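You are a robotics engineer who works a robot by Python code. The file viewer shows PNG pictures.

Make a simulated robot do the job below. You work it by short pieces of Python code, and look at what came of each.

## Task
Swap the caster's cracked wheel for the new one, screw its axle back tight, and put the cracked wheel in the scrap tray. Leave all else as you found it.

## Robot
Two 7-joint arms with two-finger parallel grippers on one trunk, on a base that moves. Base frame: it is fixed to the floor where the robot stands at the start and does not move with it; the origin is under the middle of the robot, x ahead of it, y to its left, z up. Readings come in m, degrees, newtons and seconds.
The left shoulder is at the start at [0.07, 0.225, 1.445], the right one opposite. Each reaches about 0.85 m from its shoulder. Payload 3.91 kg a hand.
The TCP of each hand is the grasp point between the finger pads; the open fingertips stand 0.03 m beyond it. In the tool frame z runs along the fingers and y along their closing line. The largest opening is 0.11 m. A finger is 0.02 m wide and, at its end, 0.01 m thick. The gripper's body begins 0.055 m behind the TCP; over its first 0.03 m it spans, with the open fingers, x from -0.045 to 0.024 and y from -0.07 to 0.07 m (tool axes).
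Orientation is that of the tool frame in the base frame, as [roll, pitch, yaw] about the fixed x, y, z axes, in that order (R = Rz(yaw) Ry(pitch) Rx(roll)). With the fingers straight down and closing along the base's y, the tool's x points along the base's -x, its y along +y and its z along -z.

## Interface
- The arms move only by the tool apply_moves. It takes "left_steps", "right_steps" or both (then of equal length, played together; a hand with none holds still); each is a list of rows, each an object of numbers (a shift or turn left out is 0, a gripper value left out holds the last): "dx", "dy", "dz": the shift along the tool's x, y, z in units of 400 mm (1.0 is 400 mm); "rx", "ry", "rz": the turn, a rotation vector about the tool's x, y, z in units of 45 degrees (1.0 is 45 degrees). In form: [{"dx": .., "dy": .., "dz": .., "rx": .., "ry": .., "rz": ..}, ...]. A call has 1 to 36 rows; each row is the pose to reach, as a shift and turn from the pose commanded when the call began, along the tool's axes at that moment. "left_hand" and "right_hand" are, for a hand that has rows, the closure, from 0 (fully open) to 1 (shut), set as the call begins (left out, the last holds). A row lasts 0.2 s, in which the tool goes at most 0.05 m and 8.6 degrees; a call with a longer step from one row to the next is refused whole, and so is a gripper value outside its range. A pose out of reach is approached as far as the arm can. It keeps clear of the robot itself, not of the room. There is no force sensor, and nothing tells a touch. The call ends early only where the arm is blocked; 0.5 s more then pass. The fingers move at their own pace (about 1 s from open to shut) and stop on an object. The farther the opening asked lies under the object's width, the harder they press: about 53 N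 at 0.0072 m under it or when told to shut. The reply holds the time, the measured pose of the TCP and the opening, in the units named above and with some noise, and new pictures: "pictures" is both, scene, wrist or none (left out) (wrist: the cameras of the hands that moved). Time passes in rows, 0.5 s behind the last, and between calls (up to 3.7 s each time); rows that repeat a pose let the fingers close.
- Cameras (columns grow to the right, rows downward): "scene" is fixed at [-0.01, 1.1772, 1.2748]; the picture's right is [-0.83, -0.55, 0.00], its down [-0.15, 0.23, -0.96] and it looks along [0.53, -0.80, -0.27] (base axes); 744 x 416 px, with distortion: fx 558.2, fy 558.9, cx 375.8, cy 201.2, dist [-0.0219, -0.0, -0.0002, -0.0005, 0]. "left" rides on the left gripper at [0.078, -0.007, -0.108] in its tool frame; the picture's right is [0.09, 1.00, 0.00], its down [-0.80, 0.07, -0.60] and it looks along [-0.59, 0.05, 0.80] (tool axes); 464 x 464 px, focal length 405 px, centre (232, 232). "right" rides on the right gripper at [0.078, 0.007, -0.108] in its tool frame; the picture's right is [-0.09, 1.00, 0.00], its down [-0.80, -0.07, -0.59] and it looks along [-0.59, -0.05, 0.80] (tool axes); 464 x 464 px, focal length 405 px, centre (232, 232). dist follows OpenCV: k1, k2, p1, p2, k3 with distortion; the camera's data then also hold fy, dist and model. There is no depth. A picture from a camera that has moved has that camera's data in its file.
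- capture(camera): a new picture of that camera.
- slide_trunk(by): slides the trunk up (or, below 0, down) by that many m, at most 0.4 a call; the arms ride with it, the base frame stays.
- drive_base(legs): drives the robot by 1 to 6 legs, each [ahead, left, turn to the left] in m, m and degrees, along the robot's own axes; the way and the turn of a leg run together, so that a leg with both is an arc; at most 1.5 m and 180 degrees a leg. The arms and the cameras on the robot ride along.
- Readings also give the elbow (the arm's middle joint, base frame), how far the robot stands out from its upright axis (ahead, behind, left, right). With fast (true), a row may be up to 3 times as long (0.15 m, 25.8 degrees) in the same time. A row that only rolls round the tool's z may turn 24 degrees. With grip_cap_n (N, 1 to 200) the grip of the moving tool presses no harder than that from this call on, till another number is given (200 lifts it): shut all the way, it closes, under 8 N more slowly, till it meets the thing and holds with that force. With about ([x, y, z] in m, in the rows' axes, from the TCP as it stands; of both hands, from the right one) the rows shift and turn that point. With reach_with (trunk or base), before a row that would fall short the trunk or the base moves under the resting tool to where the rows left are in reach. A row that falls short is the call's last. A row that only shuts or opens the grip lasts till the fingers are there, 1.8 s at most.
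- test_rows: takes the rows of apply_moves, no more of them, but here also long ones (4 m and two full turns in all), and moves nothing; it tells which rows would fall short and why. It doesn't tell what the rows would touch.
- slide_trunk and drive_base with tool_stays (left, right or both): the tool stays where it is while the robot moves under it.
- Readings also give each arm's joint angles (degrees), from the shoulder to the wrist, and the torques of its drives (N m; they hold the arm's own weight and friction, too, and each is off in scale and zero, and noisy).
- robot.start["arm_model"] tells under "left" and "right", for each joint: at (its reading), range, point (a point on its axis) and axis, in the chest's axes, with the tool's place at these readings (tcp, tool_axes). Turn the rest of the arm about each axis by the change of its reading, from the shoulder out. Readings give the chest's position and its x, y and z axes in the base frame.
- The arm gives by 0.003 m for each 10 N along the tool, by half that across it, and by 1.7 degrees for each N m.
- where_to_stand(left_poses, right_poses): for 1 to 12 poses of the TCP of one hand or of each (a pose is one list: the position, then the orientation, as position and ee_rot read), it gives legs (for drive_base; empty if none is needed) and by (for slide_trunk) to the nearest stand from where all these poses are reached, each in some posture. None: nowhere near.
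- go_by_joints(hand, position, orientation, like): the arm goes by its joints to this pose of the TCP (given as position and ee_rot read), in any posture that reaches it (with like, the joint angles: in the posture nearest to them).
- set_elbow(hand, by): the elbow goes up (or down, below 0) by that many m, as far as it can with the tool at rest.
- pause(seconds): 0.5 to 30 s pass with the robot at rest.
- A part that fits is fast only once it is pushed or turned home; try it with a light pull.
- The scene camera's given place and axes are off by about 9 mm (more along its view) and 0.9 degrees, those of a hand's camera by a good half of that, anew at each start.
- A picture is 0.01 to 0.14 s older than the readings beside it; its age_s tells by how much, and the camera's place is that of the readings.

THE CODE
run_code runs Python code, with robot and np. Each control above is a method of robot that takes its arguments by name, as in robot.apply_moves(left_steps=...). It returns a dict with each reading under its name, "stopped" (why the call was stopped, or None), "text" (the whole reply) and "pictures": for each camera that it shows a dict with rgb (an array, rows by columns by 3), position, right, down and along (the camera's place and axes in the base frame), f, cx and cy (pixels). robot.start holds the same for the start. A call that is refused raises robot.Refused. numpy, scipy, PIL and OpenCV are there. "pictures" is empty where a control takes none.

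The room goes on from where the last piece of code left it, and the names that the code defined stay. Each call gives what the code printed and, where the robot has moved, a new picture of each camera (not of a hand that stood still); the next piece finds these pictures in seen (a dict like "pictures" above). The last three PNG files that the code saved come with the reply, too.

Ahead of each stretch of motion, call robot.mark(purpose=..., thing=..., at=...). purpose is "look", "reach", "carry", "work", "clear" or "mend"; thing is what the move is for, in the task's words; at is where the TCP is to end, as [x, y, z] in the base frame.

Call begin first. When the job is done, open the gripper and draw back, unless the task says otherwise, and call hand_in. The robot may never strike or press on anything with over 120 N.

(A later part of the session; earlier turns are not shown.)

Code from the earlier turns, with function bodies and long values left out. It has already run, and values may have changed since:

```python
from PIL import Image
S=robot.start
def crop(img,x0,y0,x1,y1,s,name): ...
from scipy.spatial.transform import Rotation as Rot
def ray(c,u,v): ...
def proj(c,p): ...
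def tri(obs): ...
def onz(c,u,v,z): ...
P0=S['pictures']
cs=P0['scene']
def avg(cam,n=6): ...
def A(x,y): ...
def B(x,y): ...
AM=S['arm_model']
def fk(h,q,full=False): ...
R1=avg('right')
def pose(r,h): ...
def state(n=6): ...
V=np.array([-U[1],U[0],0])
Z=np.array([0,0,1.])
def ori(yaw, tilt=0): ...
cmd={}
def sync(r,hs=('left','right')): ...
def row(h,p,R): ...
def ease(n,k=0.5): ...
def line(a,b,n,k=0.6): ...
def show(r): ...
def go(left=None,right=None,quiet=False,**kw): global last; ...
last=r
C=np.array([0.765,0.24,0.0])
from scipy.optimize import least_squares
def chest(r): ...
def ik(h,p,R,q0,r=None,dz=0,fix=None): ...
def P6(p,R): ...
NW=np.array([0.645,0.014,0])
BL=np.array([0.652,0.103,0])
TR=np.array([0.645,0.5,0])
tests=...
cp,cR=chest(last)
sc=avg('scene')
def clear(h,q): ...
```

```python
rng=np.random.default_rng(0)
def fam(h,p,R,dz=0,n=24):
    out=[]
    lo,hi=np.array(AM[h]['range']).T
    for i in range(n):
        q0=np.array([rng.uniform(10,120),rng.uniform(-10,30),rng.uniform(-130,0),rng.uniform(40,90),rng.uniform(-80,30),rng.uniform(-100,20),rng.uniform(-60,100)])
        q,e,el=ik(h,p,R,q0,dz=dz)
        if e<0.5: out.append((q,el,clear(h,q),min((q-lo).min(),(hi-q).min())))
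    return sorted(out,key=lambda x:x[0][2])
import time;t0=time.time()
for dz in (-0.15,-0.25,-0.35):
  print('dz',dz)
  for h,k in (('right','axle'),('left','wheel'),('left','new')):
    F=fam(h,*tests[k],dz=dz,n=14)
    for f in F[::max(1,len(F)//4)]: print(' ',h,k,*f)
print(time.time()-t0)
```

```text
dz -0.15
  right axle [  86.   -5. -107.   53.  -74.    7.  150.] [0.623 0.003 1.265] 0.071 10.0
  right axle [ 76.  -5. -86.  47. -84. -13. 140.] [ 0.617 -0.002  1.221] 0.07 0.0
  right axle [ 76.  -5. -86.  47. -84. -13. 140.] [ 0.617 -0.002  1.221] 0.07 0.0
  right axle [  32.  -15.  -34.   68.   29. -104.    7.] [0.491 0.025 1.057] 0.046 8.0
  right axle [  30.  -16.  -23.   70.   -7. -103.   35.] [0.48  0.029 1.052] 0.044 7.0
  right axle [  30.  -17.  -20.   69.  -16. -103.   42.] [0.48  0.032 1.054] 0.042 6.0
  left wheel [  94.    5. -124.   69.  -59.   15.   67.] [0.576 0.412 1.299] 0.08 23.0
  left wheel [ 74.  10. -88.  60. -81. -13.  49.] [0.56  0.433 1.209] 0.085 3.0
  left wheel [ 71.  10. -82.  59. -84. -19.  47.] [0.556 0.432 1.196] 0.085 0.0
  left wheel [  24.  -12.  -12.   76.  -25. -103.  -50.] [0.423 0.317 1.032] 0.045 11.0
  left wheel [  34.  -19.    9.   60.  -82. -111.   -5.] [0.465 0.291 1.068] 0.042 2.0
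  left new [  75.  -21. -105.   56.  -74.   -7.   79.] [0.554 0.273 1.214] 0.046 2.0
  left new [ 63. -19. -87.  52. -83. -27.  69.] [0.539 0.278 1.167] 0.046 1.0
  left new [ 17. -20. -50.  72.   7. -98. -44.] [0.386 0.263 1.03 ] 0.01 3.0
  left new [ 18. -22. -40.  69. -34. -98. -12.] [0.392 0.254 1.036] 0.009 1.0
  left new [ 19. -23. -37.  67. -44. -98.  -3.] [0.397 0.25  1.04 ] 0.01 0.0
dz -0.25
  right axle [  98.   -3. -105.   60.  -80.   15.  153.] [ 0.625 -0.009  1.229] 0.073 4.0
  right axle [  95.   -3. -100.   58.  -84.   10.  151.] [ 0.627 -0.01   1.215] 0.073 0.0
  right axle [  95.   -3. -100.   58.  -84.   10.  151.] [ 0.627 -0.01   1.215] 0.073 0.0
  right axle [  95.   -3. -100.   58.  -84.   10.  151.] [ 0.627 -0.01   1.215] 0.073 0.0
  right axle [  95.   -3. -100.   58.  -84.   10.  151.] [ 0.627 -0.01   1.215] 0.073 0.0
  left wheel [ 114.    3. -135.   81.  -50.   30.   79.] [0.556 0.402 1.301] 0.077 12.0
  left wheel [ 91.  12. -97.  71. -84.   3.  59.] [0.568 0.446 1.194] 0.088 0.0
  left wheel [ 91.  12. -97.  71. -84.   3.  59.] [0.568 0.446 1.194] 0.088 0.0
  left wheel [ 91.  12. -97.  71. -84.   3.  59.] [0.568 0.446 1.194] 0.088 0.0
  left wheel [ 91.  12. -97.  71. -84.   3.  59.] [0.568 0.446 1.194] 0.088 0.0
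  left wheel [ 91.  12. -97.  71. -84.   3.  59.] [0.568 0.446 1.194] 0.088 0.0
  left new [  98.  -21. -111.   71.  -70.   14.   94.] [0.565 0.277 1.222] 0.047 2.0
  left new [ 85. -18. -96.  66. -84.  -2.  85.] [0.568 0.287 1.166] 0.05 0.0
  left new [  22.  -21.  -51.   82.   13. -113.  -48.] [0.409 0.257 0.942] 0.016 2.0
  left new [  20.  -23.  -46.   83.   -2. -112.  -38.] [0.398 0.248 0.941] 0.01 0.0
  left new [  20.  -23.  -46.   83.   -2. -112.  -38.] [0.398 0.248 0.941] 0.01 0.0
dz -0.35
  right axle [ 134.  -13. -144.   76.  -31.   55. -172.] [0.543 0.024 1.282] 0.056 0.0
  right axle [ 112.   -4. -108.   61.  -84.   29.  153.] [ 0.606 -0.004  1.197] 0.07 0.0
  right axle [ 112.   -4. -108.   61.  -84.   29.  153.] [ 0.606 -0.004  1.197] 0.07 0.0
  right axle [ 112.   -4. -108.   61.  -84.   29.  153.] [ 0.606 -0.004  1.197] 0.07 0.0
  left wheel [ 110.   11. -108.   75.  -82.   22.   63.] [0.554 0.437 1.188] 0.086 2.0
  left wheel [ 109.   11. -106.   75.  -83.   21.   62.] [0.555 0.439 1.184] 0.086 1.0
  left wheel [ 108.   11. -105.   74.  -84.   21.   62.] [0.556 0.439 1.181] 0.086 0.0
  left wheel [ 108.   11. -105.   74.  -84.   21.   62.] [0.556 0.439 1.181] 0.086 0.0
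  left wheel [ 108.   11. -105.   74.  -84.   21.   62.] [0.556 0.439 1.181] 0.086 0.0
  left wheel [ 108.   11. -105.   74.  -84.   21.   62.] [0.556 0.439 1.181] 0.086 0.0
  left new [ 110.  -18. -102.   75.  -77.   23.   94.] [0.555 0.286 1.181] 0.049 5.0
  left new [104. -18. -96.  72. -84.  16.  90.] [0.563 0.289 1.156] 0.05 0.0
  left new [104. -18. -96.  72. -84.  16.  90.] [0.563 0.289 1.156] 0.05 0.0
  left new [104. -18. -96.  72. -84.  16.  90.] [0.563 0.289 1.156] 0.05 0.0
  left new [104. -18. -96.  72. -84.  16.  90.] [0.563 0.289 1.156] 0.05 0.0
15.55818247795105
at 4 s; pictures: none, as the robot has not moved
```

```python
sh=0.06*V
T2={'axle':('right',C+.925*Z,ori(187.5)),'axle up':('right',C+.99*Z,ori(187.5)),'entry':('right',C+.045*V+.90*Z,ori(277.5)),'block':('right',BL+.9*Z,ori(220)),'new':('right',NW+.868*Z,ori(277.5)),'old':('left',C+.9*Z,ori(97.5)),'view':('left',C+.13*V+.94*Z,ori(97.5,35)),'tray':('left',TR+.875*Z,ori(120))}
for k,(h,p,R) in T2.items():
    q0=[80,5,-100,60,-70,0,100]
    for q3 in (-85,-100,-115):
        q0[2]=q3
        q,e,el=ik(h,p-sh,R,q0,dz=-0.1,fix=(2,q3))
        print(k,q,e,el,clear(h,q))
qa=np.array(last['right_joint angles'])
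qb,e,_=ik('right',C+.99*Z-sh,ori(187.5),[80,5,-105,60,-70,0,140],dz=-0.1,fix=(2,-108));print(qb,e)
cp,cR=chest(last)
for t in np.linspace(0,1,9):
    P,RR,pts=fk('right',qa+(qb-qa)*t,True);print(cp+cR@P+sh,(cR@RR)[:,2],cp+cR@pts[5]+sh)
```

```text
axle [ 70.   5. -85.  53. -80. -18. 135.] 0.0 [ 0.617 -0.054  1.24 ] 0.082
axle [  77.    5. -100.   56.  -74.   -5.  142.] 0.0 [ 0.626 -0.051  1.271] 0.082
axle [  85.    3. -115.   60.  -65.    8.  150.] 0.0 [ 0.631 -0.041  1.305] 0.081
axle up [ 79.   8. -88.  62. -84. -10. 143.] 2.1 [ 0.63  -0.068  1.283] 0.086
axle up [  85.    7. -100.   64.  -78.    0.  147.] 0.0 [ 0.634 -0.063  1.312] 0.085
axle up [  94.    5. -115.   68.  -68.   12.  154.] 0.0 [ 0.635 -0.053  1.352] 0.083
entry [ 68.  -5. -85.  39. -76. -19.  41.] 0.0 [0.603 0.    1.23 ] 0.069
entry [  73.   -6. -100.   42.  -72.   -5.   48.] 0.0 [0.61  0.004 1.253] 0.068
entry [  79.   -7. -115.   46.  -65.    8.   58.] 0.0 [0.615 0.01  1.279] 0.068
block [ 59.  38. -85.  98. -79. -25. 114.] 0.0 [ 0.57  -0.224  1.217] 0.119
block [  71.   38. -100.  100.  -71.  -19.  118.] 0.0 [ 0.589 -0.219  1.256] 0.12
block [  82.   35. -115.  101.  -62.  -12.  123.] 0.0 [ 0.607 -0.204  1.298] 0.117
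new [ 54.  53. -85. 101. -69. -25.  42.] 0.0 [ 0.524 -0.286  1.226] 0.134
new [  65.   52. -100.  102.  -63.  -20.   46.] 0.0 [ 0.543 -0.281  1.255] 0.133
new [  77.   50. -115.  103.  -57.  -16.   50.] 0.0 [ 0.562 -0.271  1.285] 0.131
old [ 68.  -4. -85.  40. -77. -19.  41.] 0.0 [0.558 0.358 1.23 ] 0.067
old [  73.   -5. -100.   43.  -72.   -5.   49.] 0.0 [0.566 0.356 1.253] 0.066
old [  80.   -6. -115.   48.  -65.    8.   58.] 0.0 [0.573 0.351 1.28 ] 0.066
view [ 66.  39. -85.  75. -56.  14.  33.] 0.0 [0.48  0.564 1.242] 0.117
view [  75.   39. -100.   77.  -46.   20.   40.] 0.0 [0.49  0.567 1.273] 0.117
view [  83.   38. -115.   79.  -35.   25.   49.] 0.0 [0.501 0.563 1.304] 0.117
tray [ 59.  49. -85.  88. -70. -19.  58.] 0.0 [0.433 0.599 1.234] 0.127
tray [  69.   48. -100.   90.  -64.  -13.   62.] 0.0 [0.449 0.599 1.263] 0.126
tray [  80.   46. -115.   91.  -58.   -8.   67.] 0.0 [0.467 0.594 1.293] 0.124
[  90.    6. -108.   66.  -73.    7.  151.] 0.0
[0.7138 0.1781 1.0139] [ 0.0022 -0.0005 -1.    ] [0.7134 0.1782 1.2039]
[0.7722 0.2631 1.0675] [ 0.3317  0.0834 -0.9397] [0.7092 0.2473 1.2461]
[0.7918 0.3497 1.1182] [ 0.5246  0.2562 -0.8119] [0.6922 0.301  1.2725]
[0.7783 0.4209 1.1474] [ 0.5535  0.4433 -0.7051] [0.6732 0.3367 1.2814]
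[0.7494 0.461  1.1465] [ 0.4593  0.5682 -0.6828] [0.6622 0.353  1.2763]
[0.7261 0.4599 1.1217] [ 0.3164  0.578  -0.7522] [0.666  0.35   1.2646]
[0.7223 0.4166 1.0911] [ 0.1865  0.4607 -0.8677] [0.687  0.3291 1.256 ]
[0.7392 0.3398 1.0766] [ 0.0896  0.2485 -0.9645] [0.7223 0.2926 1.2599]
[0.7663 0.2447 1.0931] [ 0.0066  0.0061 -1.    ] [0.7651 0.2435 1.2831]
at 4 s; pictures: none, as the robot has not moved
```

```python
def trace(h,p,R,q,dz=0,n=60,step=4,sgn=1):
    cp,cR=chest(last);cp=cp+dz*Z;q=np.array(q,float);out=[]
    def err(q):
        P,RR=fk(h,q);return np.r_[cp+cR@P-p,0.2*Rot.from_matrix(R.T@(cR@RR)).as_rotvec()]
    def J(q): return np.array([(err(q+np.eye(7)[i]*.01)-err(q))/.01 for i in range(7)]).T
    prev=None
    for i in range(n):
        for j in range(6): q=q-np.linalg.pinv(J(q))@err(q)
        out.append((np.round(q),np.round(cp+cR@fk(h,q,True)[2][3],3),clear(h,q)))
        nv=np.linalg.svd(J(q))[2][-1]
        if prev is None: nv*=np.sign(nv[4])*-sgn
        else: nv*=np.sign(nv@prev)
        prev=nv;q=q+nv*step
    return out
for o in trace('right',*cmd['right'],last['right_joint angles'],n=64)[::4]: print(*o)
```

```text
[  11.   -4.  -20.   89.    1. -101.   19.] [ 0.408 -0.045  1.152] 0.06
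[  11.   -5.  -16.   89.  -11. -101.   28.] [ 0.406 -0.038  1.152] 0.055
[  11.   -7.  -12.   88.  -24. -102.   37.] [ 0.406 -0.03   1.154] 0.05
[  12.   -9.   -8.   87.  -36. -102.   46.] [ 0.409 -0.021  1.156] 0.044
[  13.  -11.   -4.   85.  -49. -104.   55.] [ 0.414 -0.011  1.16 ] 0.039
[  15.  -14.   -0.   82.  -61. -105.   64.] [0.42  0.001 1.165] 0.034
[  17.  -16.    4.   79.  -72. -108.   72.] [0.428 0.013 1.172] 0.031
[  19.  -19.   10.   76.  -83. -112.   79.] [0.436 0.029 1.18 ] 0.028
[  22.  -24.   17.   72.  -93. -118.   85.] [0.443 0.047 1.192] 0.024
[  25.  -28.   26.   69. -101. -126.   88.] [0.448 0.068 1.206] 0.02
[  29.  -33.   37.   66. -107. -134.   88.] [0.454 0.087 1.222] 0.017
[  33.  -36.   48.   64. -112. -143.   87.] [0.461 0.102 1.239] 0.015
[  38.  -39.   59.   62. -116. -151.   86.] [0.469 0.114 1.256] 0.016
[  43.  -41.   71.   60. -120. -159.   83.] [0.478 0.123 1.273] 0.017
[  49.  -43.   82.   58. -124. -167.   81.] [0.489 0.128 1.289] 0.019
[  54.  -43.   94.   56. -128. -174.   78.] [0.5   0.129 1.304] 0.022
at 4 s; pictures: none, as the robot has not moved
```

```python
sh=0.11*V
T2['old']=('left',C+.012*V+.905*Z,ori(97.5,30));T2['tray']=('left',TR+.875*Z,ori(97.5,30))
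for dz in (0,-0.08):
  print(dz)
  for k,(h,p,R) in T2.items():
    q0=[80,5,-100,60,-70,0,100]
    for q3 in (-75,-95):
        q0[2]=q3
        q,e,el=ik(h,p-sh,R,q0,dz=dz,fix=(2,q3))
        print(' ',k,q,e,el,clear(h,q))
qb,e,_=ik('right',C+1.08*Z-sh,ori(200),[80,5,-95,60,-70,0,140],fix=(2,-98));print(qb,e)
for t in np.linspace(0,1,9):
    P,RR,pts=fk('right',qa+(qb-qa)*t,True);print(cp+cR@P,(cR@RR)[:,2],cp+cR@pts[5])
```

```text
0
  axle [ 56.   7. -75.  41. -69. -28. 114.] 0.0 [ 0.589 -0.066  1.279] 0.083
  axle [ 64.   7. -95.  44. -66. -12. 126.] 0.0 [ 0.604 -0.062  1.308] 0.083
  axle up [ 61.  12. -75.  54. -79. -27. 126.] 0.0 [ 0.603 -0.09   1.304] 0.09
  axle up [ 71.  12. -95.  57. -72. -11. 134.] 0.0 [ 0.62  -0.089  1.343] 0.09
  entry [ 56.  -5. -75.  24. -63. -28.  18.] 0.0 [ 0.577 -0.003  1.28 ] 0.067
  entry [ 61.  -7. -95.  24. -63. -11.  30.] 0.0 [0.583 0.007 1.295] 0.065
  block [ 41.  40. -75.  84. -65. -33.  89.] 0.0 [ 0.521 -0.238  1.264] 0.121
  block [ 55.  40. -95.  86. -59. -24.  97.] 0.0 [ 0.554 -0.234  1.301] 0.121
  new [ 36.  50. -75.  83. -56. -27.  19.] 0.0 [ 0.49  -0.281  1.277] 0.131
  new [ 50.  50. -95.  84. -50. -20.  27.] 0.0 [ 0.52  -0.278  1.307] 0.131
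  old [ 53.  -3. -75.  27. -52.   0.  15.] 0.0 [0.523 0.363 1.267] 0.066
  old [ 58.  -1. -95.  33. -45.  12.  32.] 0.0 [0.533 0.374 1.281] 0.069
  view [ 52.  23. -75.  53. -55.   7.  18.] 0.0 [0.493 0.491 1.272] 0.099
  view [ 61.  24. -95.  57. -43.  17.  32.] 0.0 [0.509 0.501 1.304] 0.1
  tray [ 41.  42. -75.  65. -50.   8.  11.] 0.0 [0.411 0.571 1.267] 0.12
  tray [ 51.  44. -95.  68. -39.  15.  21.] 0.0 [0.432 0.578 1.296] 0.122
-0.08
  axle [ 63.  13. -75.  56. -81. -26. 128.] 0.0 [ 0.606 -0.094  1.23 ] 0.091
  axle [ 73.  13. -95.  60. -74. -10. 136.] 0.0 [ 0.622 -0.093  1.271] 0.092
  axle up [ 73.  17. -82.  67. -84. -16. 138.] 5.1 [ 0.622 -0.115  1.276] 0.097
  axle up [ 80.  16. -95.  68. -79.  -6. 142.] 0.0 [ 0.631 -0.107  1.309] 0.096
  entry [ 61.   3. -75.  45. -77. -29.  34.] 0.0 [ 0.599 -0.046  1.221] 0.078
  entry [ 70.   3. -95.  48. -72. -11.  44.] 0.0 [ 0.614 -0.044  1.255] 0.079
  block [ 50.  45. -75.  97. -78. -29. 102.] 0.0 [ 0.535 -0.256  1.219] 0.126
  block [ 64.  45. -95.  99. -69. -21. 107.] 0.0 [ 0.561 -0.254  1.263] 0.126
  new [ 44.  57. -75.  97. -66. -26.  30.] 0.0 [ 0.492 -0.306  1.237] 0.137
  new [ 59.  58. -95.  98. -60. -20.  35.] 0.0 [ 0.516 -0.304  1.269] 0.138
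  old [ 57.   9. -75.  52. -59.  -5.  30.] 0.0 [0.528 0.424 1.204] 0.082
  old [ 66.  10. -95.  56. -48.   8.  44.] 0.0 [0.545 0.432 1.24 ] 0.084
  view [ 58.  31. -75.  69. -59.   6.  30.] 0.0 [0.49  0.529 1.225] 0.108
  view [ 69.  32. -95.  73. -47.  15.  40.] 0.0 [0.506 0.537 1.266] 0.11
  tray [ 46.  52. -75.  82. -54.   6.  20.] 0.0 [0.397 0.606 1.227] 0.129
  tray [ 59.  53. -95.  84. -44.  12.  28.] 0.0 [0.416 0.612 1.26 ] 0.13
[ 83.  16. -98.  69. -78.  -3. 131.] 0.0
[0.7216 0.1186 1.0139] [ 0.0022 -0.0005 -1.    ] [0.7212 0.1187 1.2039]
[0.7794 0.1839 1.0585] [ 0.3107  0.0489 -0.9493] [0.7204 0.1746 1.2388]
[0.8063 0.2515 1.0991] [ 0.505   0.182  -0.8438] [0.7104 0.2169 1.2595]
[0.8061 0.3073 1.122 ] [ 0.5603  0.3377 -0.7563] [0.6997 0.2431 1.2657]
[0.7912 0.3375 1.1213] [ 0.5037  0.4504 -0.7372] [0.6956 0.2519 1.2614]
[0.7761 0.3328 1.1022] [ 0.3876  0.4714 -0.7922] [0.7025 0.2433 1.2528]
[0.7704 0.2913 1.0787] [ 0.258   0.3844 -0.8864] [0.7214 0.2183 1.2472]
[0.775  0.2192 1.0672] [ 0.1335  0.2107 -0.9684] [0.7497 0.1792 1.2513]
[0.7835 0.1292 1.0796] [ 0.0068  0.0029 -1.    ] [0.7824 0.1287 1.2696]
at 4 s; pictures: none, as the robot has not moved
```

```python
tp=np.array([0.74,0.11,1.085])
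qb,e,_=ik('right',tp,ori(195),[80,5,-95,60,-70,0,140],fix=(2,-100));print(qb,e)
for t in np.linspace(0,1,5):
    P,RR,pts=fk('right',qa+(qb-qa)*t,True);print(cp+cR@P,(cR@RR)[:,1])
robot.mark(purpose="reach",thing="caster's axle",at=tp.tolist())
try:
    r=robot.go_by_joints(hand='right',position=tp.tolist(),orientation=P6(tp,ori(195))[3:],like=qb.tolist());last=r;sync(r);show(r)
except robot.Refused as ex: print('refused',ex)
```

```text
[  85.   23. -100.   85.  -78.   -4.  144.] 0.0
[0.7216 0.1186 1.0139] [-0.1274  0.9918 -0.0007]
[0.8088 0.2483 1.1238] [-0.31    0.9504  0.023 ]
[0.7795 0.3354 1.1566] [-0.5969  0.7947  0.1101]
[0.7413 0.2854 1.1042] [-0.6416  0.7477  0.1713]
[0.7385 0.1104 1.0867] [-0.2644  0.9643 -0.0089]
t 7.7 stopped None
left [0.6578, 0.4454, 1.1163] [-179.9, -0.1, -172.7] w 0.1102 q [81.9, 55.4, -91.1, 103.5, -83.3, -6.3, 137.8] tau [13.08, 2.25, 7.41, 0.92, -0.34, -0.18, -0.23] err mm [0. 0. 0.]
right [0.7423, 0.1096, 1.0847] [-180.0, 0.0, -165.2] w 0.1102 q [90.3, 22.4, -108.2, 86.9, -71.8, 1.0, 147.2] tau [15.56, -0.57, 7.85, -0.35, -0.12, 0.18, -0.01] err mm [0. 0. 0.]
at 8 s; pictures: scene, right
```

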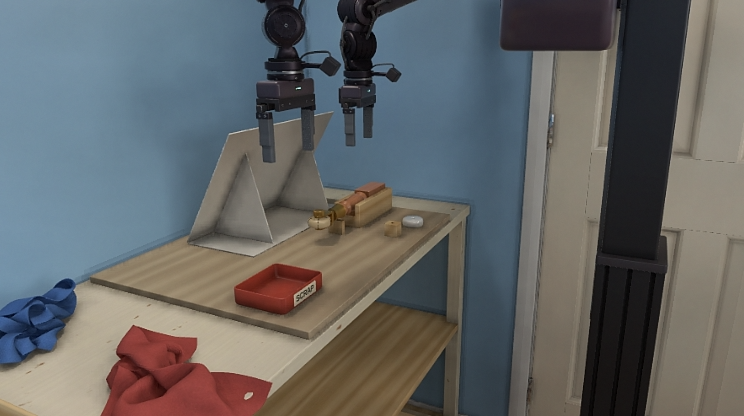

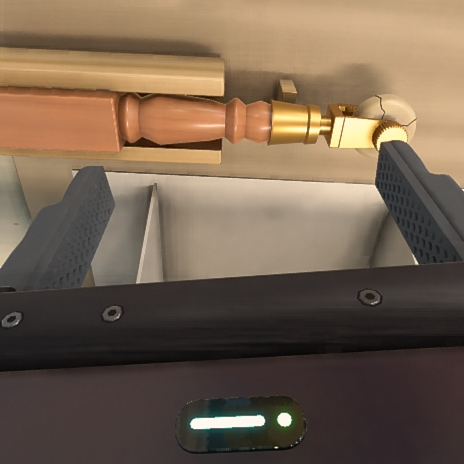

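```python
R2=avg('right')
robot.mark(purpose="reach",thing="caster's axle",at=[0.728,0.219,1.005])
r=robot.drive_base(legs=[[0.0,0.11,0.0]]);print(r['stopped'],r['robot x, y, heading'])
R3=avg('right')
r=robot.slide_trunk(by=-0.08);last=r;sync(r);show(r)
R4=avg('right');L4=avg('left')
crop(R4['rgb'],130,90,330,240,6,'a.png')
```

```text
None [0.2224, 0.2413, 7.3]
t 11.2 stopped None
left [0.6425, 0.5548, 1.038] [180.0, -0.1, -172.7] w 0.1102 q [82.2, 55.7, -91.3, 103.7, -83.3, -6.2, 137.7] tau [11.87, 1.32, 6.67, 0.23, -0.14, -0.34, -0.27] err mm [0. 0. 0.]
right [0.7269, 0.2219, 1.0057] [180.0, -0.1, -165.2] w 0.1102 q [90.3, 22.3, -108.0, 87.0, -72.0, 1.0, 147.3] tau [15.66, -0.76, 7.4, -0.61, 0.08, 0.0, -0.02] err mm [0. 0. 0.]
at 11 s; pictures: scene, right, left, a.png
```

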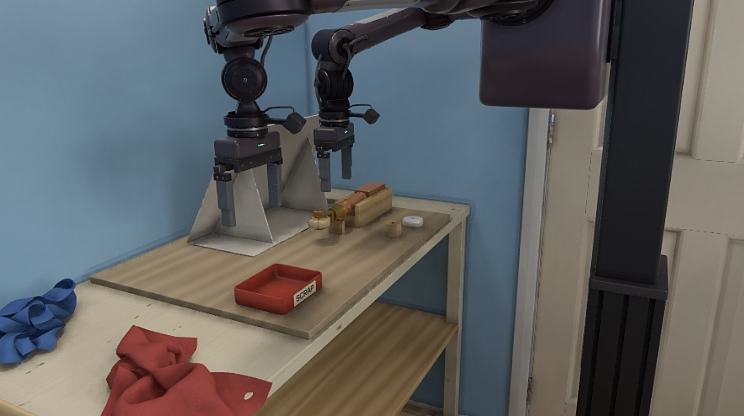

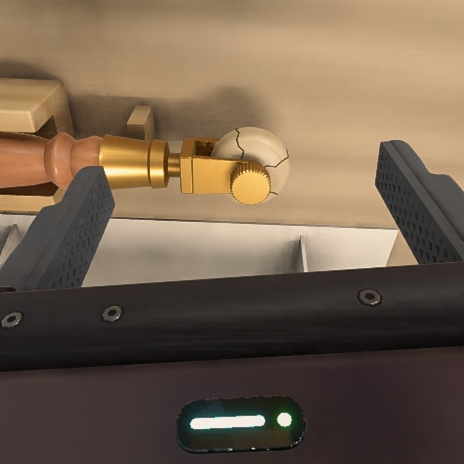

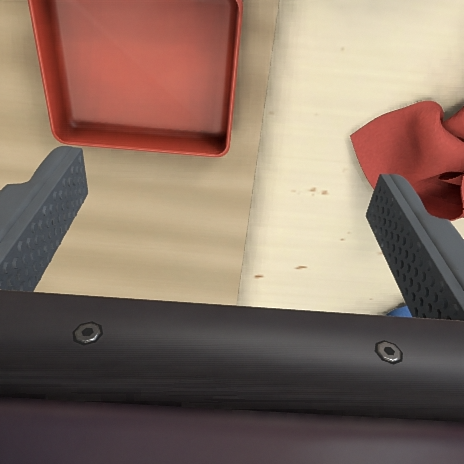

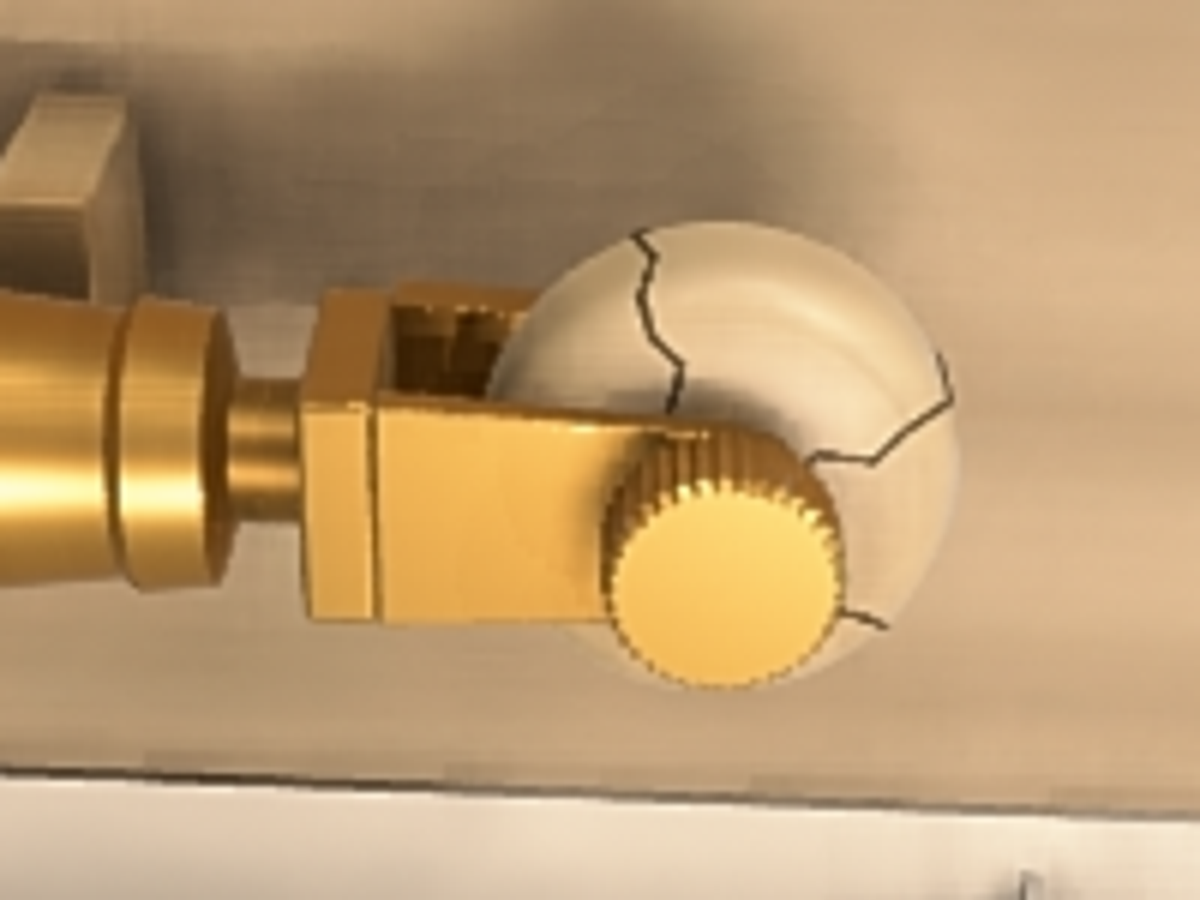

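```python
def camtool(c,p,R):
    Rc=np.array([c['right'],c['down'],c['along']]).T
    return R.T@(c['position']-p),R.T@Rc
NOM={h:camtool(c,*pose(last,h)) for h,c in (('right',R4),('left',L4))}
print(NOM)
def projtool(ext,P,f=405.2):
    q=(np.array(P)-ext[0])@ext[1];return 232+f*q[...,:2]/q[...,2:]
for h in ('right','left'):
    print(h,[ (x,y,np.round(projtool(NOM[h],[x,y,.03]),1)) for y in (-.0551,.0551) for x in (.01,-.01)])
def grid(img,x0,y0,x1,y1,s,step=10,gain=1):
    from PIL import ImageDraw
    a=np.clip(img[y0:y1,x0:x1].astype(float)*gain,0,255).astype(np.uint8)
    im=Image.fromarray(a).resize(((x1-x0)*s,(y1-y0)*s),Image.BICUBIC);d=ImageDraw.Draw(im)
    for x in range((x0//step+1)*step,x1,step):
        X=(x-x0+.5)*s;d.line([X,0,X,8],fill=(0,255,255));d.text((X+2,8),str(x),fill=(0,255,255))
    for y in range((y0//step+1)*step,y1,step):
        Y=(y-y0+.5)*s;d.line([0,Y,8,Y],fill=(0,255,255));d.text((10,Y-5),str(y),fill=(0,255,255))
    return im
def tile(ims,name,cols=None):
    cols=cols or len(ims);w=max(i.width for i in ims);h=max(i.height for i in ims);rows=-(-len(ims)//cols)
    o=Image.new('RGB',(w*cols,h*rows))
    for k,i in enumerate(ims): o.paste(i,((k%cols)*w,(k//cols)*h))
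    o.save(name)
tile([grid(R4['rgb'],60,150,130,230,9,gain=1.3),grid(R4['rgb'],360,130,430,210,9,gain=1.3)],'a.png')
tile([grid(R2['rgb'],320,85,430,165,6),grid(R3['rgb'],170,80,280,160,6),grid(R4['rgb'],175,125,285,205,6),grid(R1['rgb'],330,125,440,205,6)],'b.png',2)
```

```text
{'right': (array([ 0.0778,  0.0056, -0.1092]), array([[-0.0861, -0.8006, -0.593 ],
       [ 0.9962, -0.07  , -0.0503],
       [-0.0013, -0.5951,  0.8037]])), 'left': (array([ 0.0767, -0.0056, -0.1089]), array([[ 0.0876, -0.7999, -0.5938],
       [ 0.9962,  0.0709,  0.0516],
       [ 0.0009, -0.596 ,  0.8031]]))}
right [(0.01, -0.0551, array([ 88.8, 168.6])), (-0.01, -0.0551, array([103.1, 212. ])), (0.01, 0.0551, array([380.9, 145.4])), (-0.01, 0.0551, array([374.3, 191.9]))]
left [(0.01, -0.0551, array([ 82. , 142.3])), (-0.01, -0.0551, array([ 88.6, 189.3])), (0.01, 0.0551, array([375.8, 166.1])), (-0.01, 0.0551, array([361.3, 209.8]))]
at 11 s; pictures: a.png, b.png
```

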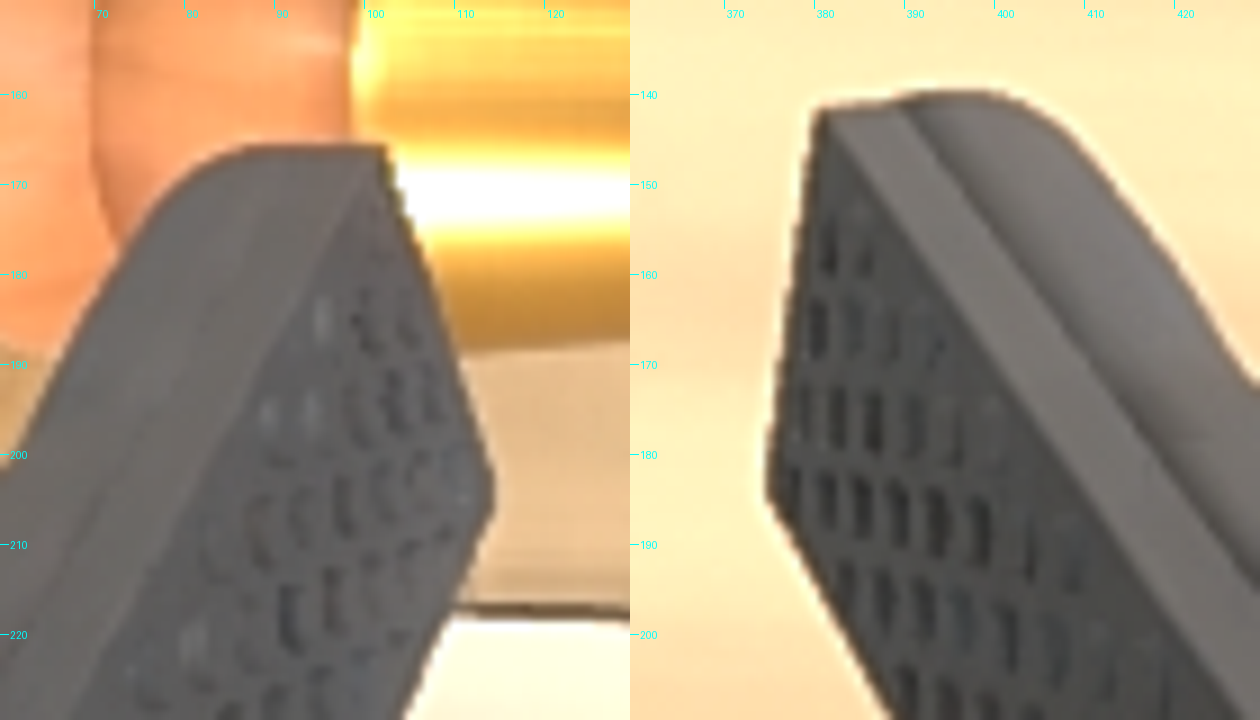

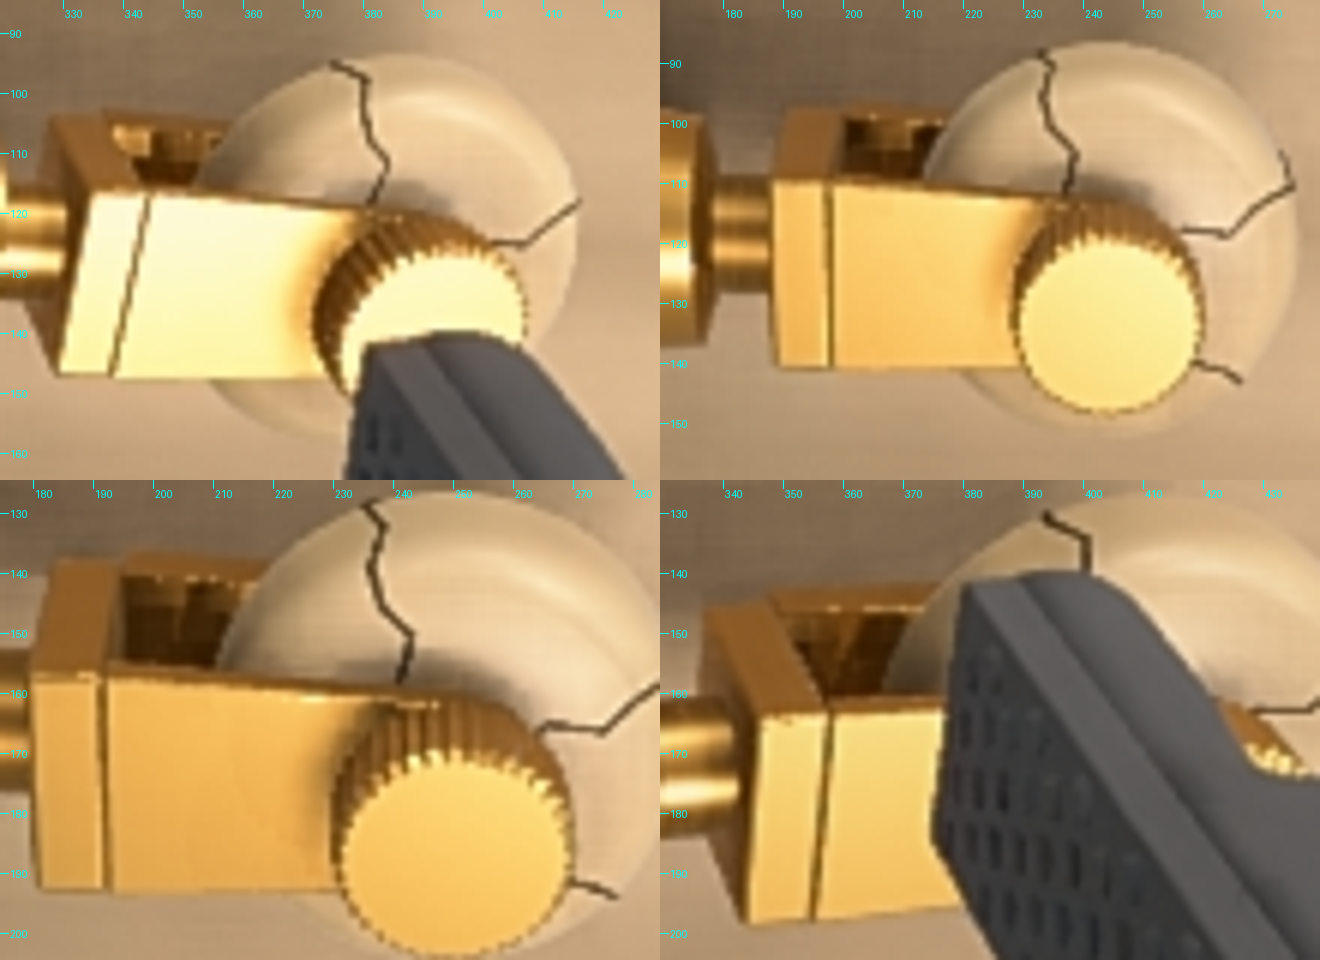

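```python
Lc=[robot.capture(camera='right') for i in range(10)]
print(np.array([l['pictures']['right']['position'] for l in Lc]))
print(np.array([l['pictures']['right']['along'] for l in Lc]))
print(Lc[0]['text'])
print(cmd['right'])
```

```text
[[0.6504 0.2075 1.115 ]
 [0.6504 0.2075 1.115 ]
 [0.6504 0.2075 1.115 ]
 [0.6504 0.2075 1.115 ]
 [0.6504 0.2075 1.115 ]
 [0.6504 0.2075 1.115 ]
 [0.6504 0.2075 1.115 ]
 [0.6504 0.2075 1.115 ]
 [0.6504 0.2075 1.115 ]
 [0.6504 0.2075 1.115 ]]
[[ 0.5848  0.1025 -0.8047]
 [ 0.5848  0.1025 -0.8047]
 [ 0.5848  0.1025 -0.8047]
 [ 0.5848  0.1025 -0.8047]
 [ 0.5848  0.1025 -0.8047]
 [ 0.5848  0.1025 -0.8047]
 [ 0.5848  0.1025 -0.8047]
 [ 0.5848  0.1025 -0.8047]
 [ 0.5848  0.1025 -0.8047]
 [ 0.5848  0.1025 -0.8047]]
taken
(array([0.7269, 0.2219, 1.0057]), array([[-0.9668, -0.2554, -0.0017],
       [-0.2554,  0.9668, -0.0004],
       [ 0.0017,  0.    , -1.    ]]))
at 11 s; pictures: none, as the robot has not moved
```

```python
def nomext(h):
    s=1 if h=='right' else -1
    # nominal mount: mean of start and latest readings
    Rm=Rot.from_matrix([camtool(P0[h],*pose(S,h))[1],NOM[h][1]]).mean().as_matrix()
    return np.array([0.078,0.007*s,-0.1083]),Rm
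NE={h:nomext(h) for h in ('left','right')}
def toolpose(h,c):
    Rc=np.array([c['right'],c['down'],c['along']]).T;Rc=Rot.from_matrix(Rc).as_matrix()
    R=Rc@NE[h][1].T;return c['position']-R@NE[h][0],R
CAL={'left':np.zeros(6),'right':np.zeros(6)}
def ext(h,x=None):
    x=CAL[h] if x is None else x
    return NE[h][0]+x[:3],NE[h][1]@Rot.from_rotvec(x[3:]).as_matrix()
def cc(h,c,x=None):
    p,R=toolpose(h,c);e=ext(h,x);Rc=R@e[1];d=dict(c);d.update(position=p+R@e[0],right=Rc[:,0],down=Rc[:,1],along=Rc[:,2],cx=231.5,cy=231.5);return d
def ptool(h,P,x=None):
    e=ext(h,x);q=(np.array(P)-e[0])@e[1];return 231.5+405.2*q[...,:2]/q[...,2:]
VIEWS={'R1':('right',R1),'R2':('right',R2),'R3':('right',R3),'R4':('right',R4)}
OBS={'R2':dict(F1=(335,117),F2=(329.3,146.8),F3=(344.5,117.2),F4=(338.2,147),K1=(380.7,97.8),K2=(384,112.3),K3=(407.2,125.3)),
'R3':dict(F1=(188.5,109.7),F2=(189,140.7),F3=(197.8,109.8),F4=(198,140.8),K1=(234.8,90.5),K2=(238.7,105.3),K3=(264.2,118.7),H=(244.3,134.2)),
'R4':dict(F1=(180.2,157.3),F2=(181.3,192.5),F3=(191.5,157.5),F4=(192.7,192.8),K1=(238.3,132.2),K2=(243,150.7),K3=(275,166.5),H=(250.3,187.5)),
'R1':dict(F1=(346.2,164.2),F2=(344.2,198.3),F3=(357.8,163.3),F4=(355,198),K1=(400.7,134.2),K3=(437.8,163))}
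FING={'right':[((1,-.0551),(102.4,165.6)),((-1,-.0551),(114.7,205)),((1,.0551),(380.2,141.6)),((-1,.0551),(374.3,185))],'left':[]}
def BA(sp=0.0004,verbose=True):
    global PTS,FG
    names=sorted({k for o in OBS.values() for k in o if sum(k in oo for oo in OBS.values())>1});vs=list(OBS)
    X0=[tri([(cc(*VIEWS[v]),*OBS[v][k]) for v in vs if k in OBS[v]])[0] for k in names]
    x0=np.r_[CAL['right'],CAL['left'],0.01,0.03,0,np.ravel(X0),np.zeros(6*len(vs))]
    def f(x):
        cal={'right':x[:6],'left':x[6:12]};X=dict(zip(names,x[15:15+3*len(names)].reshape(-1,3)));D=x[15+3*len(names):].reshape(-1,6);e=[]
        for v,d in zip(vs,D):
            h,c=VIEWS[v];c=cc(h,c,cal[h]);c['position']=c['position']+d[:3];Q=Rot.from_rotvec(d[3:]).as_matrix()
            for a in ('right','down','along'): c[a]=Q@c[a]
            for k,uv in OBS[v].items():
                if k in X: e+=list((proj(c,X[k])-uv)/0.4)
            e+=list(d[:3]/sp)+list(d[3:]/0.001)
        for h in cal:
            for (sx,y),uv in FING[h]: e+=list((ptool(h,[sx*x[12],y+np.sign(y)*x[14],x[13]],cal[h])-uv)/0.6)
            e+=list(cal[h][:3]/0.004)+list(cal[h][3:]/0.007)
        e+=[(x[12]-.01)/.001,(x[13]-.03)/.001,x[14]/.0004]
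        return np.array(e)
    s=least_squares(f,x0,x_scale=0.001);x=s.x;CAL['right']=x[:6];CAL['left']=x[6:12];FG=x[12:15]
    PTS=dict(zip(names,x[15:15+3*len(names)].reshape(-1,3)))
    sd=np.sqrt(np.diag(np.linalg.inv(s.jac.T@s.jac)))
    if verbose:
        print('chi2',2*s.cost,len(s.fun)-len(x));print('R',x[:6],sd[:6]);print('L',x[6:12],sd[6:12]);print('finger',FG)
        for i,k in enumerate(names): print(k,PTS[k],sd[15+3*i:18+3*i])
        print({v:np.round(d[:3]*1000,1) for v,d in zip(vs,x[15+3*len(names):].reshape(-1,6))})
BA()
```

```text
chi2 26.973951408063616 42
R [ 0.0007 -0.0029 -0.0083  0.0077 -0.0066  0.0011] [0.0009 0.0009 0.0014 0.005  0.0048 0.002 ]
L [ 0.  0. -0.  0.  0. -0.] [0.004 0.004 0.004 0.007 0.007 0.007]
finger [ 0.0095  0.0305 -0.0002]
F1 [0.7636 0.1912 0.8947] [0.0012 0.0006 0.0021]
F2 [0.788  0.1944 0.8958] [0.0013 0.0007 0.0021]
F3 [0.7622 0.1982 0.8955] [0.0012 0.0006 0.0021]
F4 [0.7871 0.2016 0.8958] [0.0013 0.0007 0.0021]
H [0.771  0.2362 0.9064] [0.0018 0.0008 0.0034]
K1 [0.7459 0.2245 0.8851] [0.0012 0.0007 0.0022]
K2 [0.7549 0.229  0.8907] [0.0012 0.0007 0.0023]
K3 [0.7616 0.2507 0.8919] [0.0013 0.0008 0.0023]
{'R2': array([-0.6, -0.2, -0.2]), 'R3': array([ 0.2, -0.2,  0.1]), 'R4': array([-0. ,  0.3, -0. ]), 'R1': array([0.4, 0.1, 0.1])}
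at 11 s; pictures: none, as the robot has not moved
```

```python
C=np.array([0.7705,0.2362,0])
pl=line(cmd['left'],(C+0.145*V+0.938*Z,ori(97.5,35)),16)
pr=line(cmd['right'],(C+0.958*Z,ori(180)),16)
t=robot.test_rows(left_steps=[row('left',*x) for x in pl],right_steps=[row('right',*x) for x in pr]);print(t['text'])
if 'short' not in t['text']:
    robot.mark(purpose="reach",thing="caster's axle",at=(C+0.958*Z).tolist())
    r=go(left=pl,right=pr,right_hand=0.6)
    R5=avg('right');L5=avg('left')
    print(toolpose('right',R5)[0],toolpose('left',L5)[0],cmd['right'][0],cmd['left'][0])
    grid(R5['rgb'],140,110,340,260,6).save('a.png');grid(L5['rgb'],150,170,320,300,7).save('b.png')
```

```text
every row is in reach
t 15.5 stopped None
left [0.7524, 0.3793, 0.9369] [179.8, 35.1, 97.7] w 0.1102 q [75.3, 32.8, -106.0, 74.6, -39.0, 19.7, 45.7] tau [15.75, 1.07, 7.08, 0.48, 0.56, 0.09, -0.2] err mm [ 0.8 -0.7 -1.1]
right [0.7698, 0.2346, 0.9591] [-179.9, -0.1, -179.8] w 0.044 q [83.8, 14.5, -108.1, 68.4, -69.5, 1.3, 152.2] tau [17.32, -0.52, 6.88, -0.46, -0.02, 0.12, 0.01] err mm [-0.7 -1.6  1.1]
[0.7709 0.2359 0.9587] [0.752  0.3794 0.9375] [0.7705 0.2362 0.958 ] [0.7516 0.38   0.938 ]
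at 16 s; pictures: scene, right, left, a.png, b.png
```

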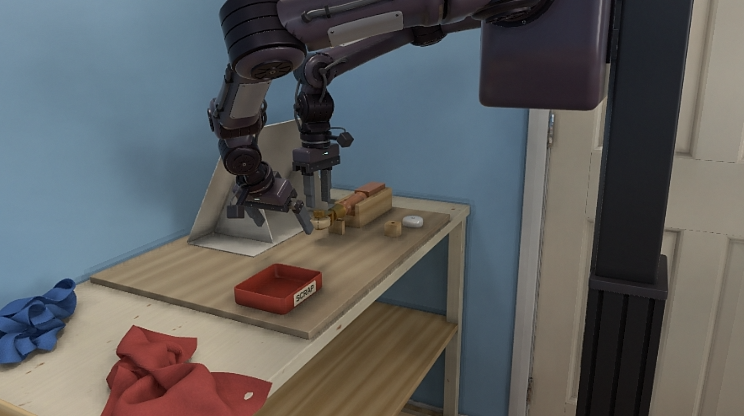

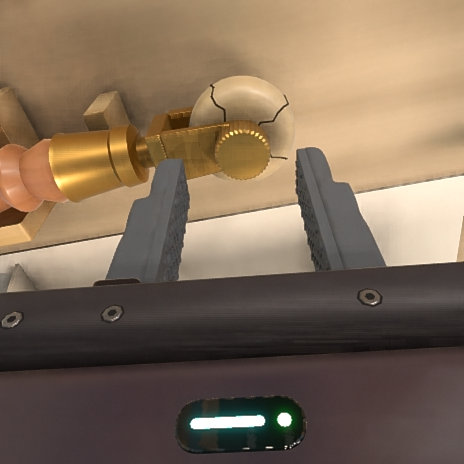

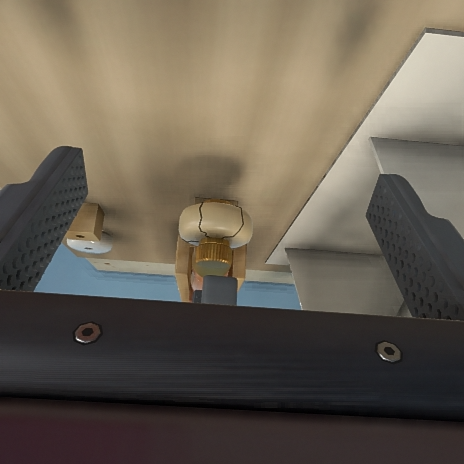

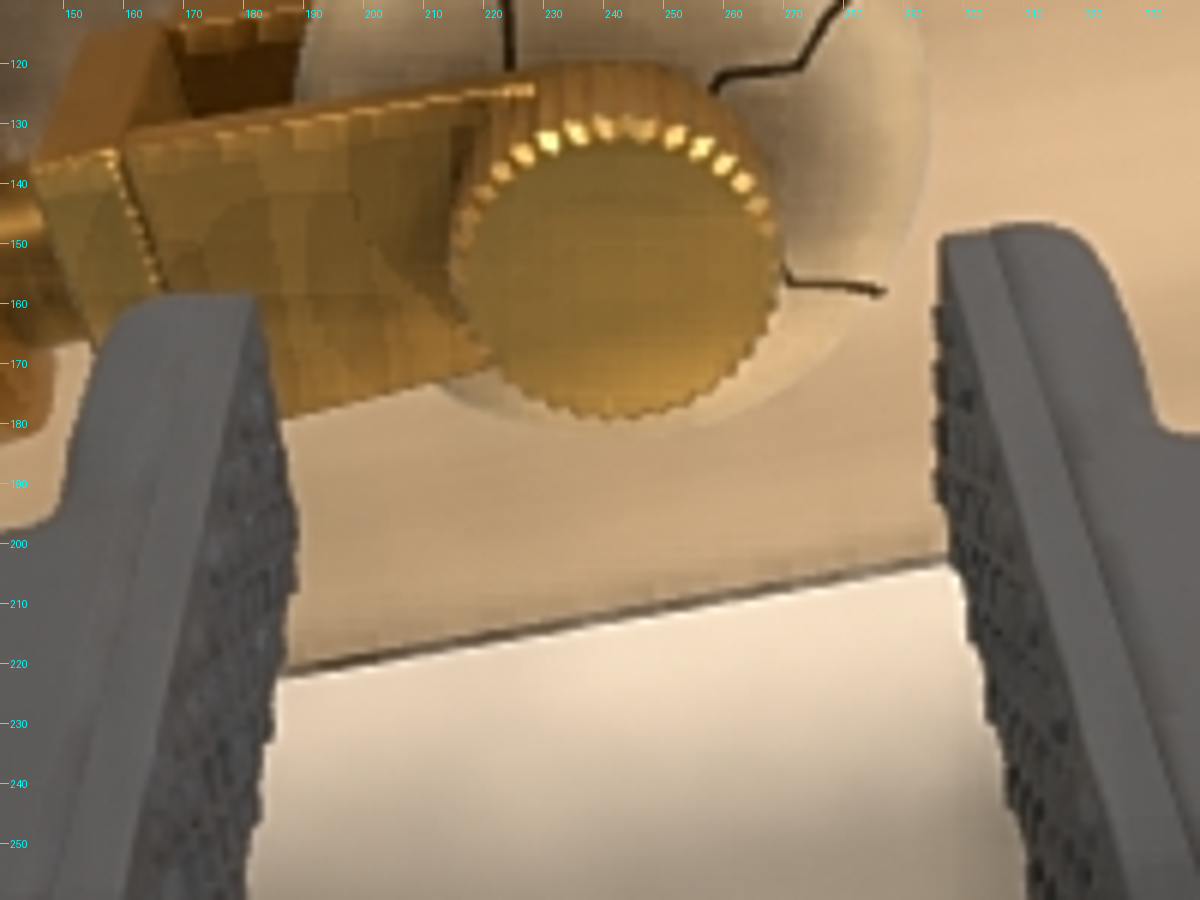

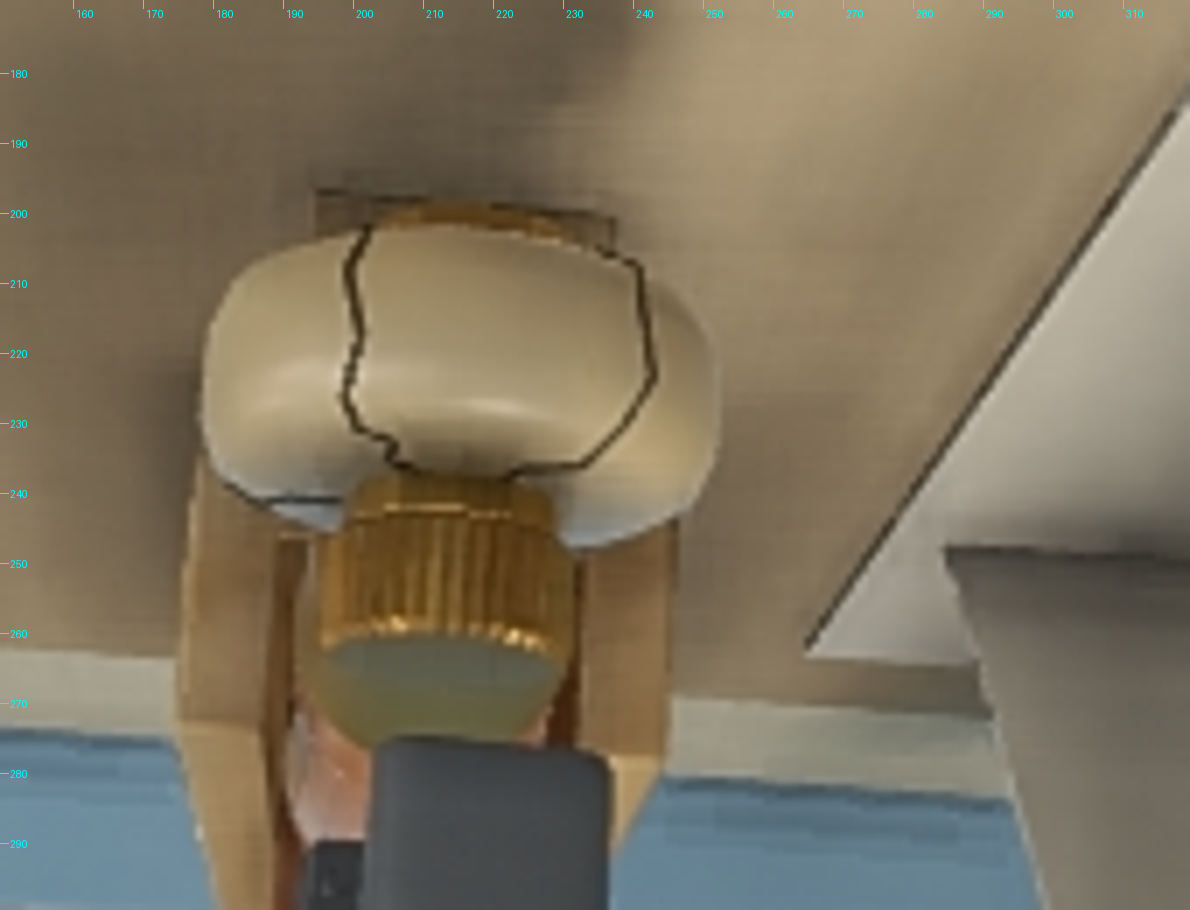

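```python
grid(R5['rgb'],135,65,315,215,7,gain=1.2).save('a.png')
tile([grid(L5['rgb'],45,135,115,205,9,gain=1.3),grid(L5['rgb'],350,160,420,230,9,gain=1.3)],'b.png')
for k,p in PTS.items(): print(k,proj(cc('right',R5),p),proj(cc('left',L5),p))
for y in (-.022,.022):
    for x in (.0095,-.0095): print(ptool('right',[x,y,.0305]))
```

```text
F1 [143.9803 134.9585] [200.2596 250.9564]
F2 [160.1073 181.2284] [230.7737 254.4725]
F3 [157.7439 131.6315] [199.6216 249.5241]
F4 [173.9168 178.552 ] [231.5012 252.1043]
H [240.6833 152.473 ] [218.1973 251.8345]
K1 [210.56    84.3363] [183.107  224.0145]
K2 [222.1017 106.9807] [195.6546 230.8334]
K3 [269.916  117.9465] [209.4364 223.8401]
[183.2844 158.4574]
[190.5129 199.1989]
[294.5858 149.1848]
[294.6087 191.1365]
at 16 s; pictures: a.png, b.png
```

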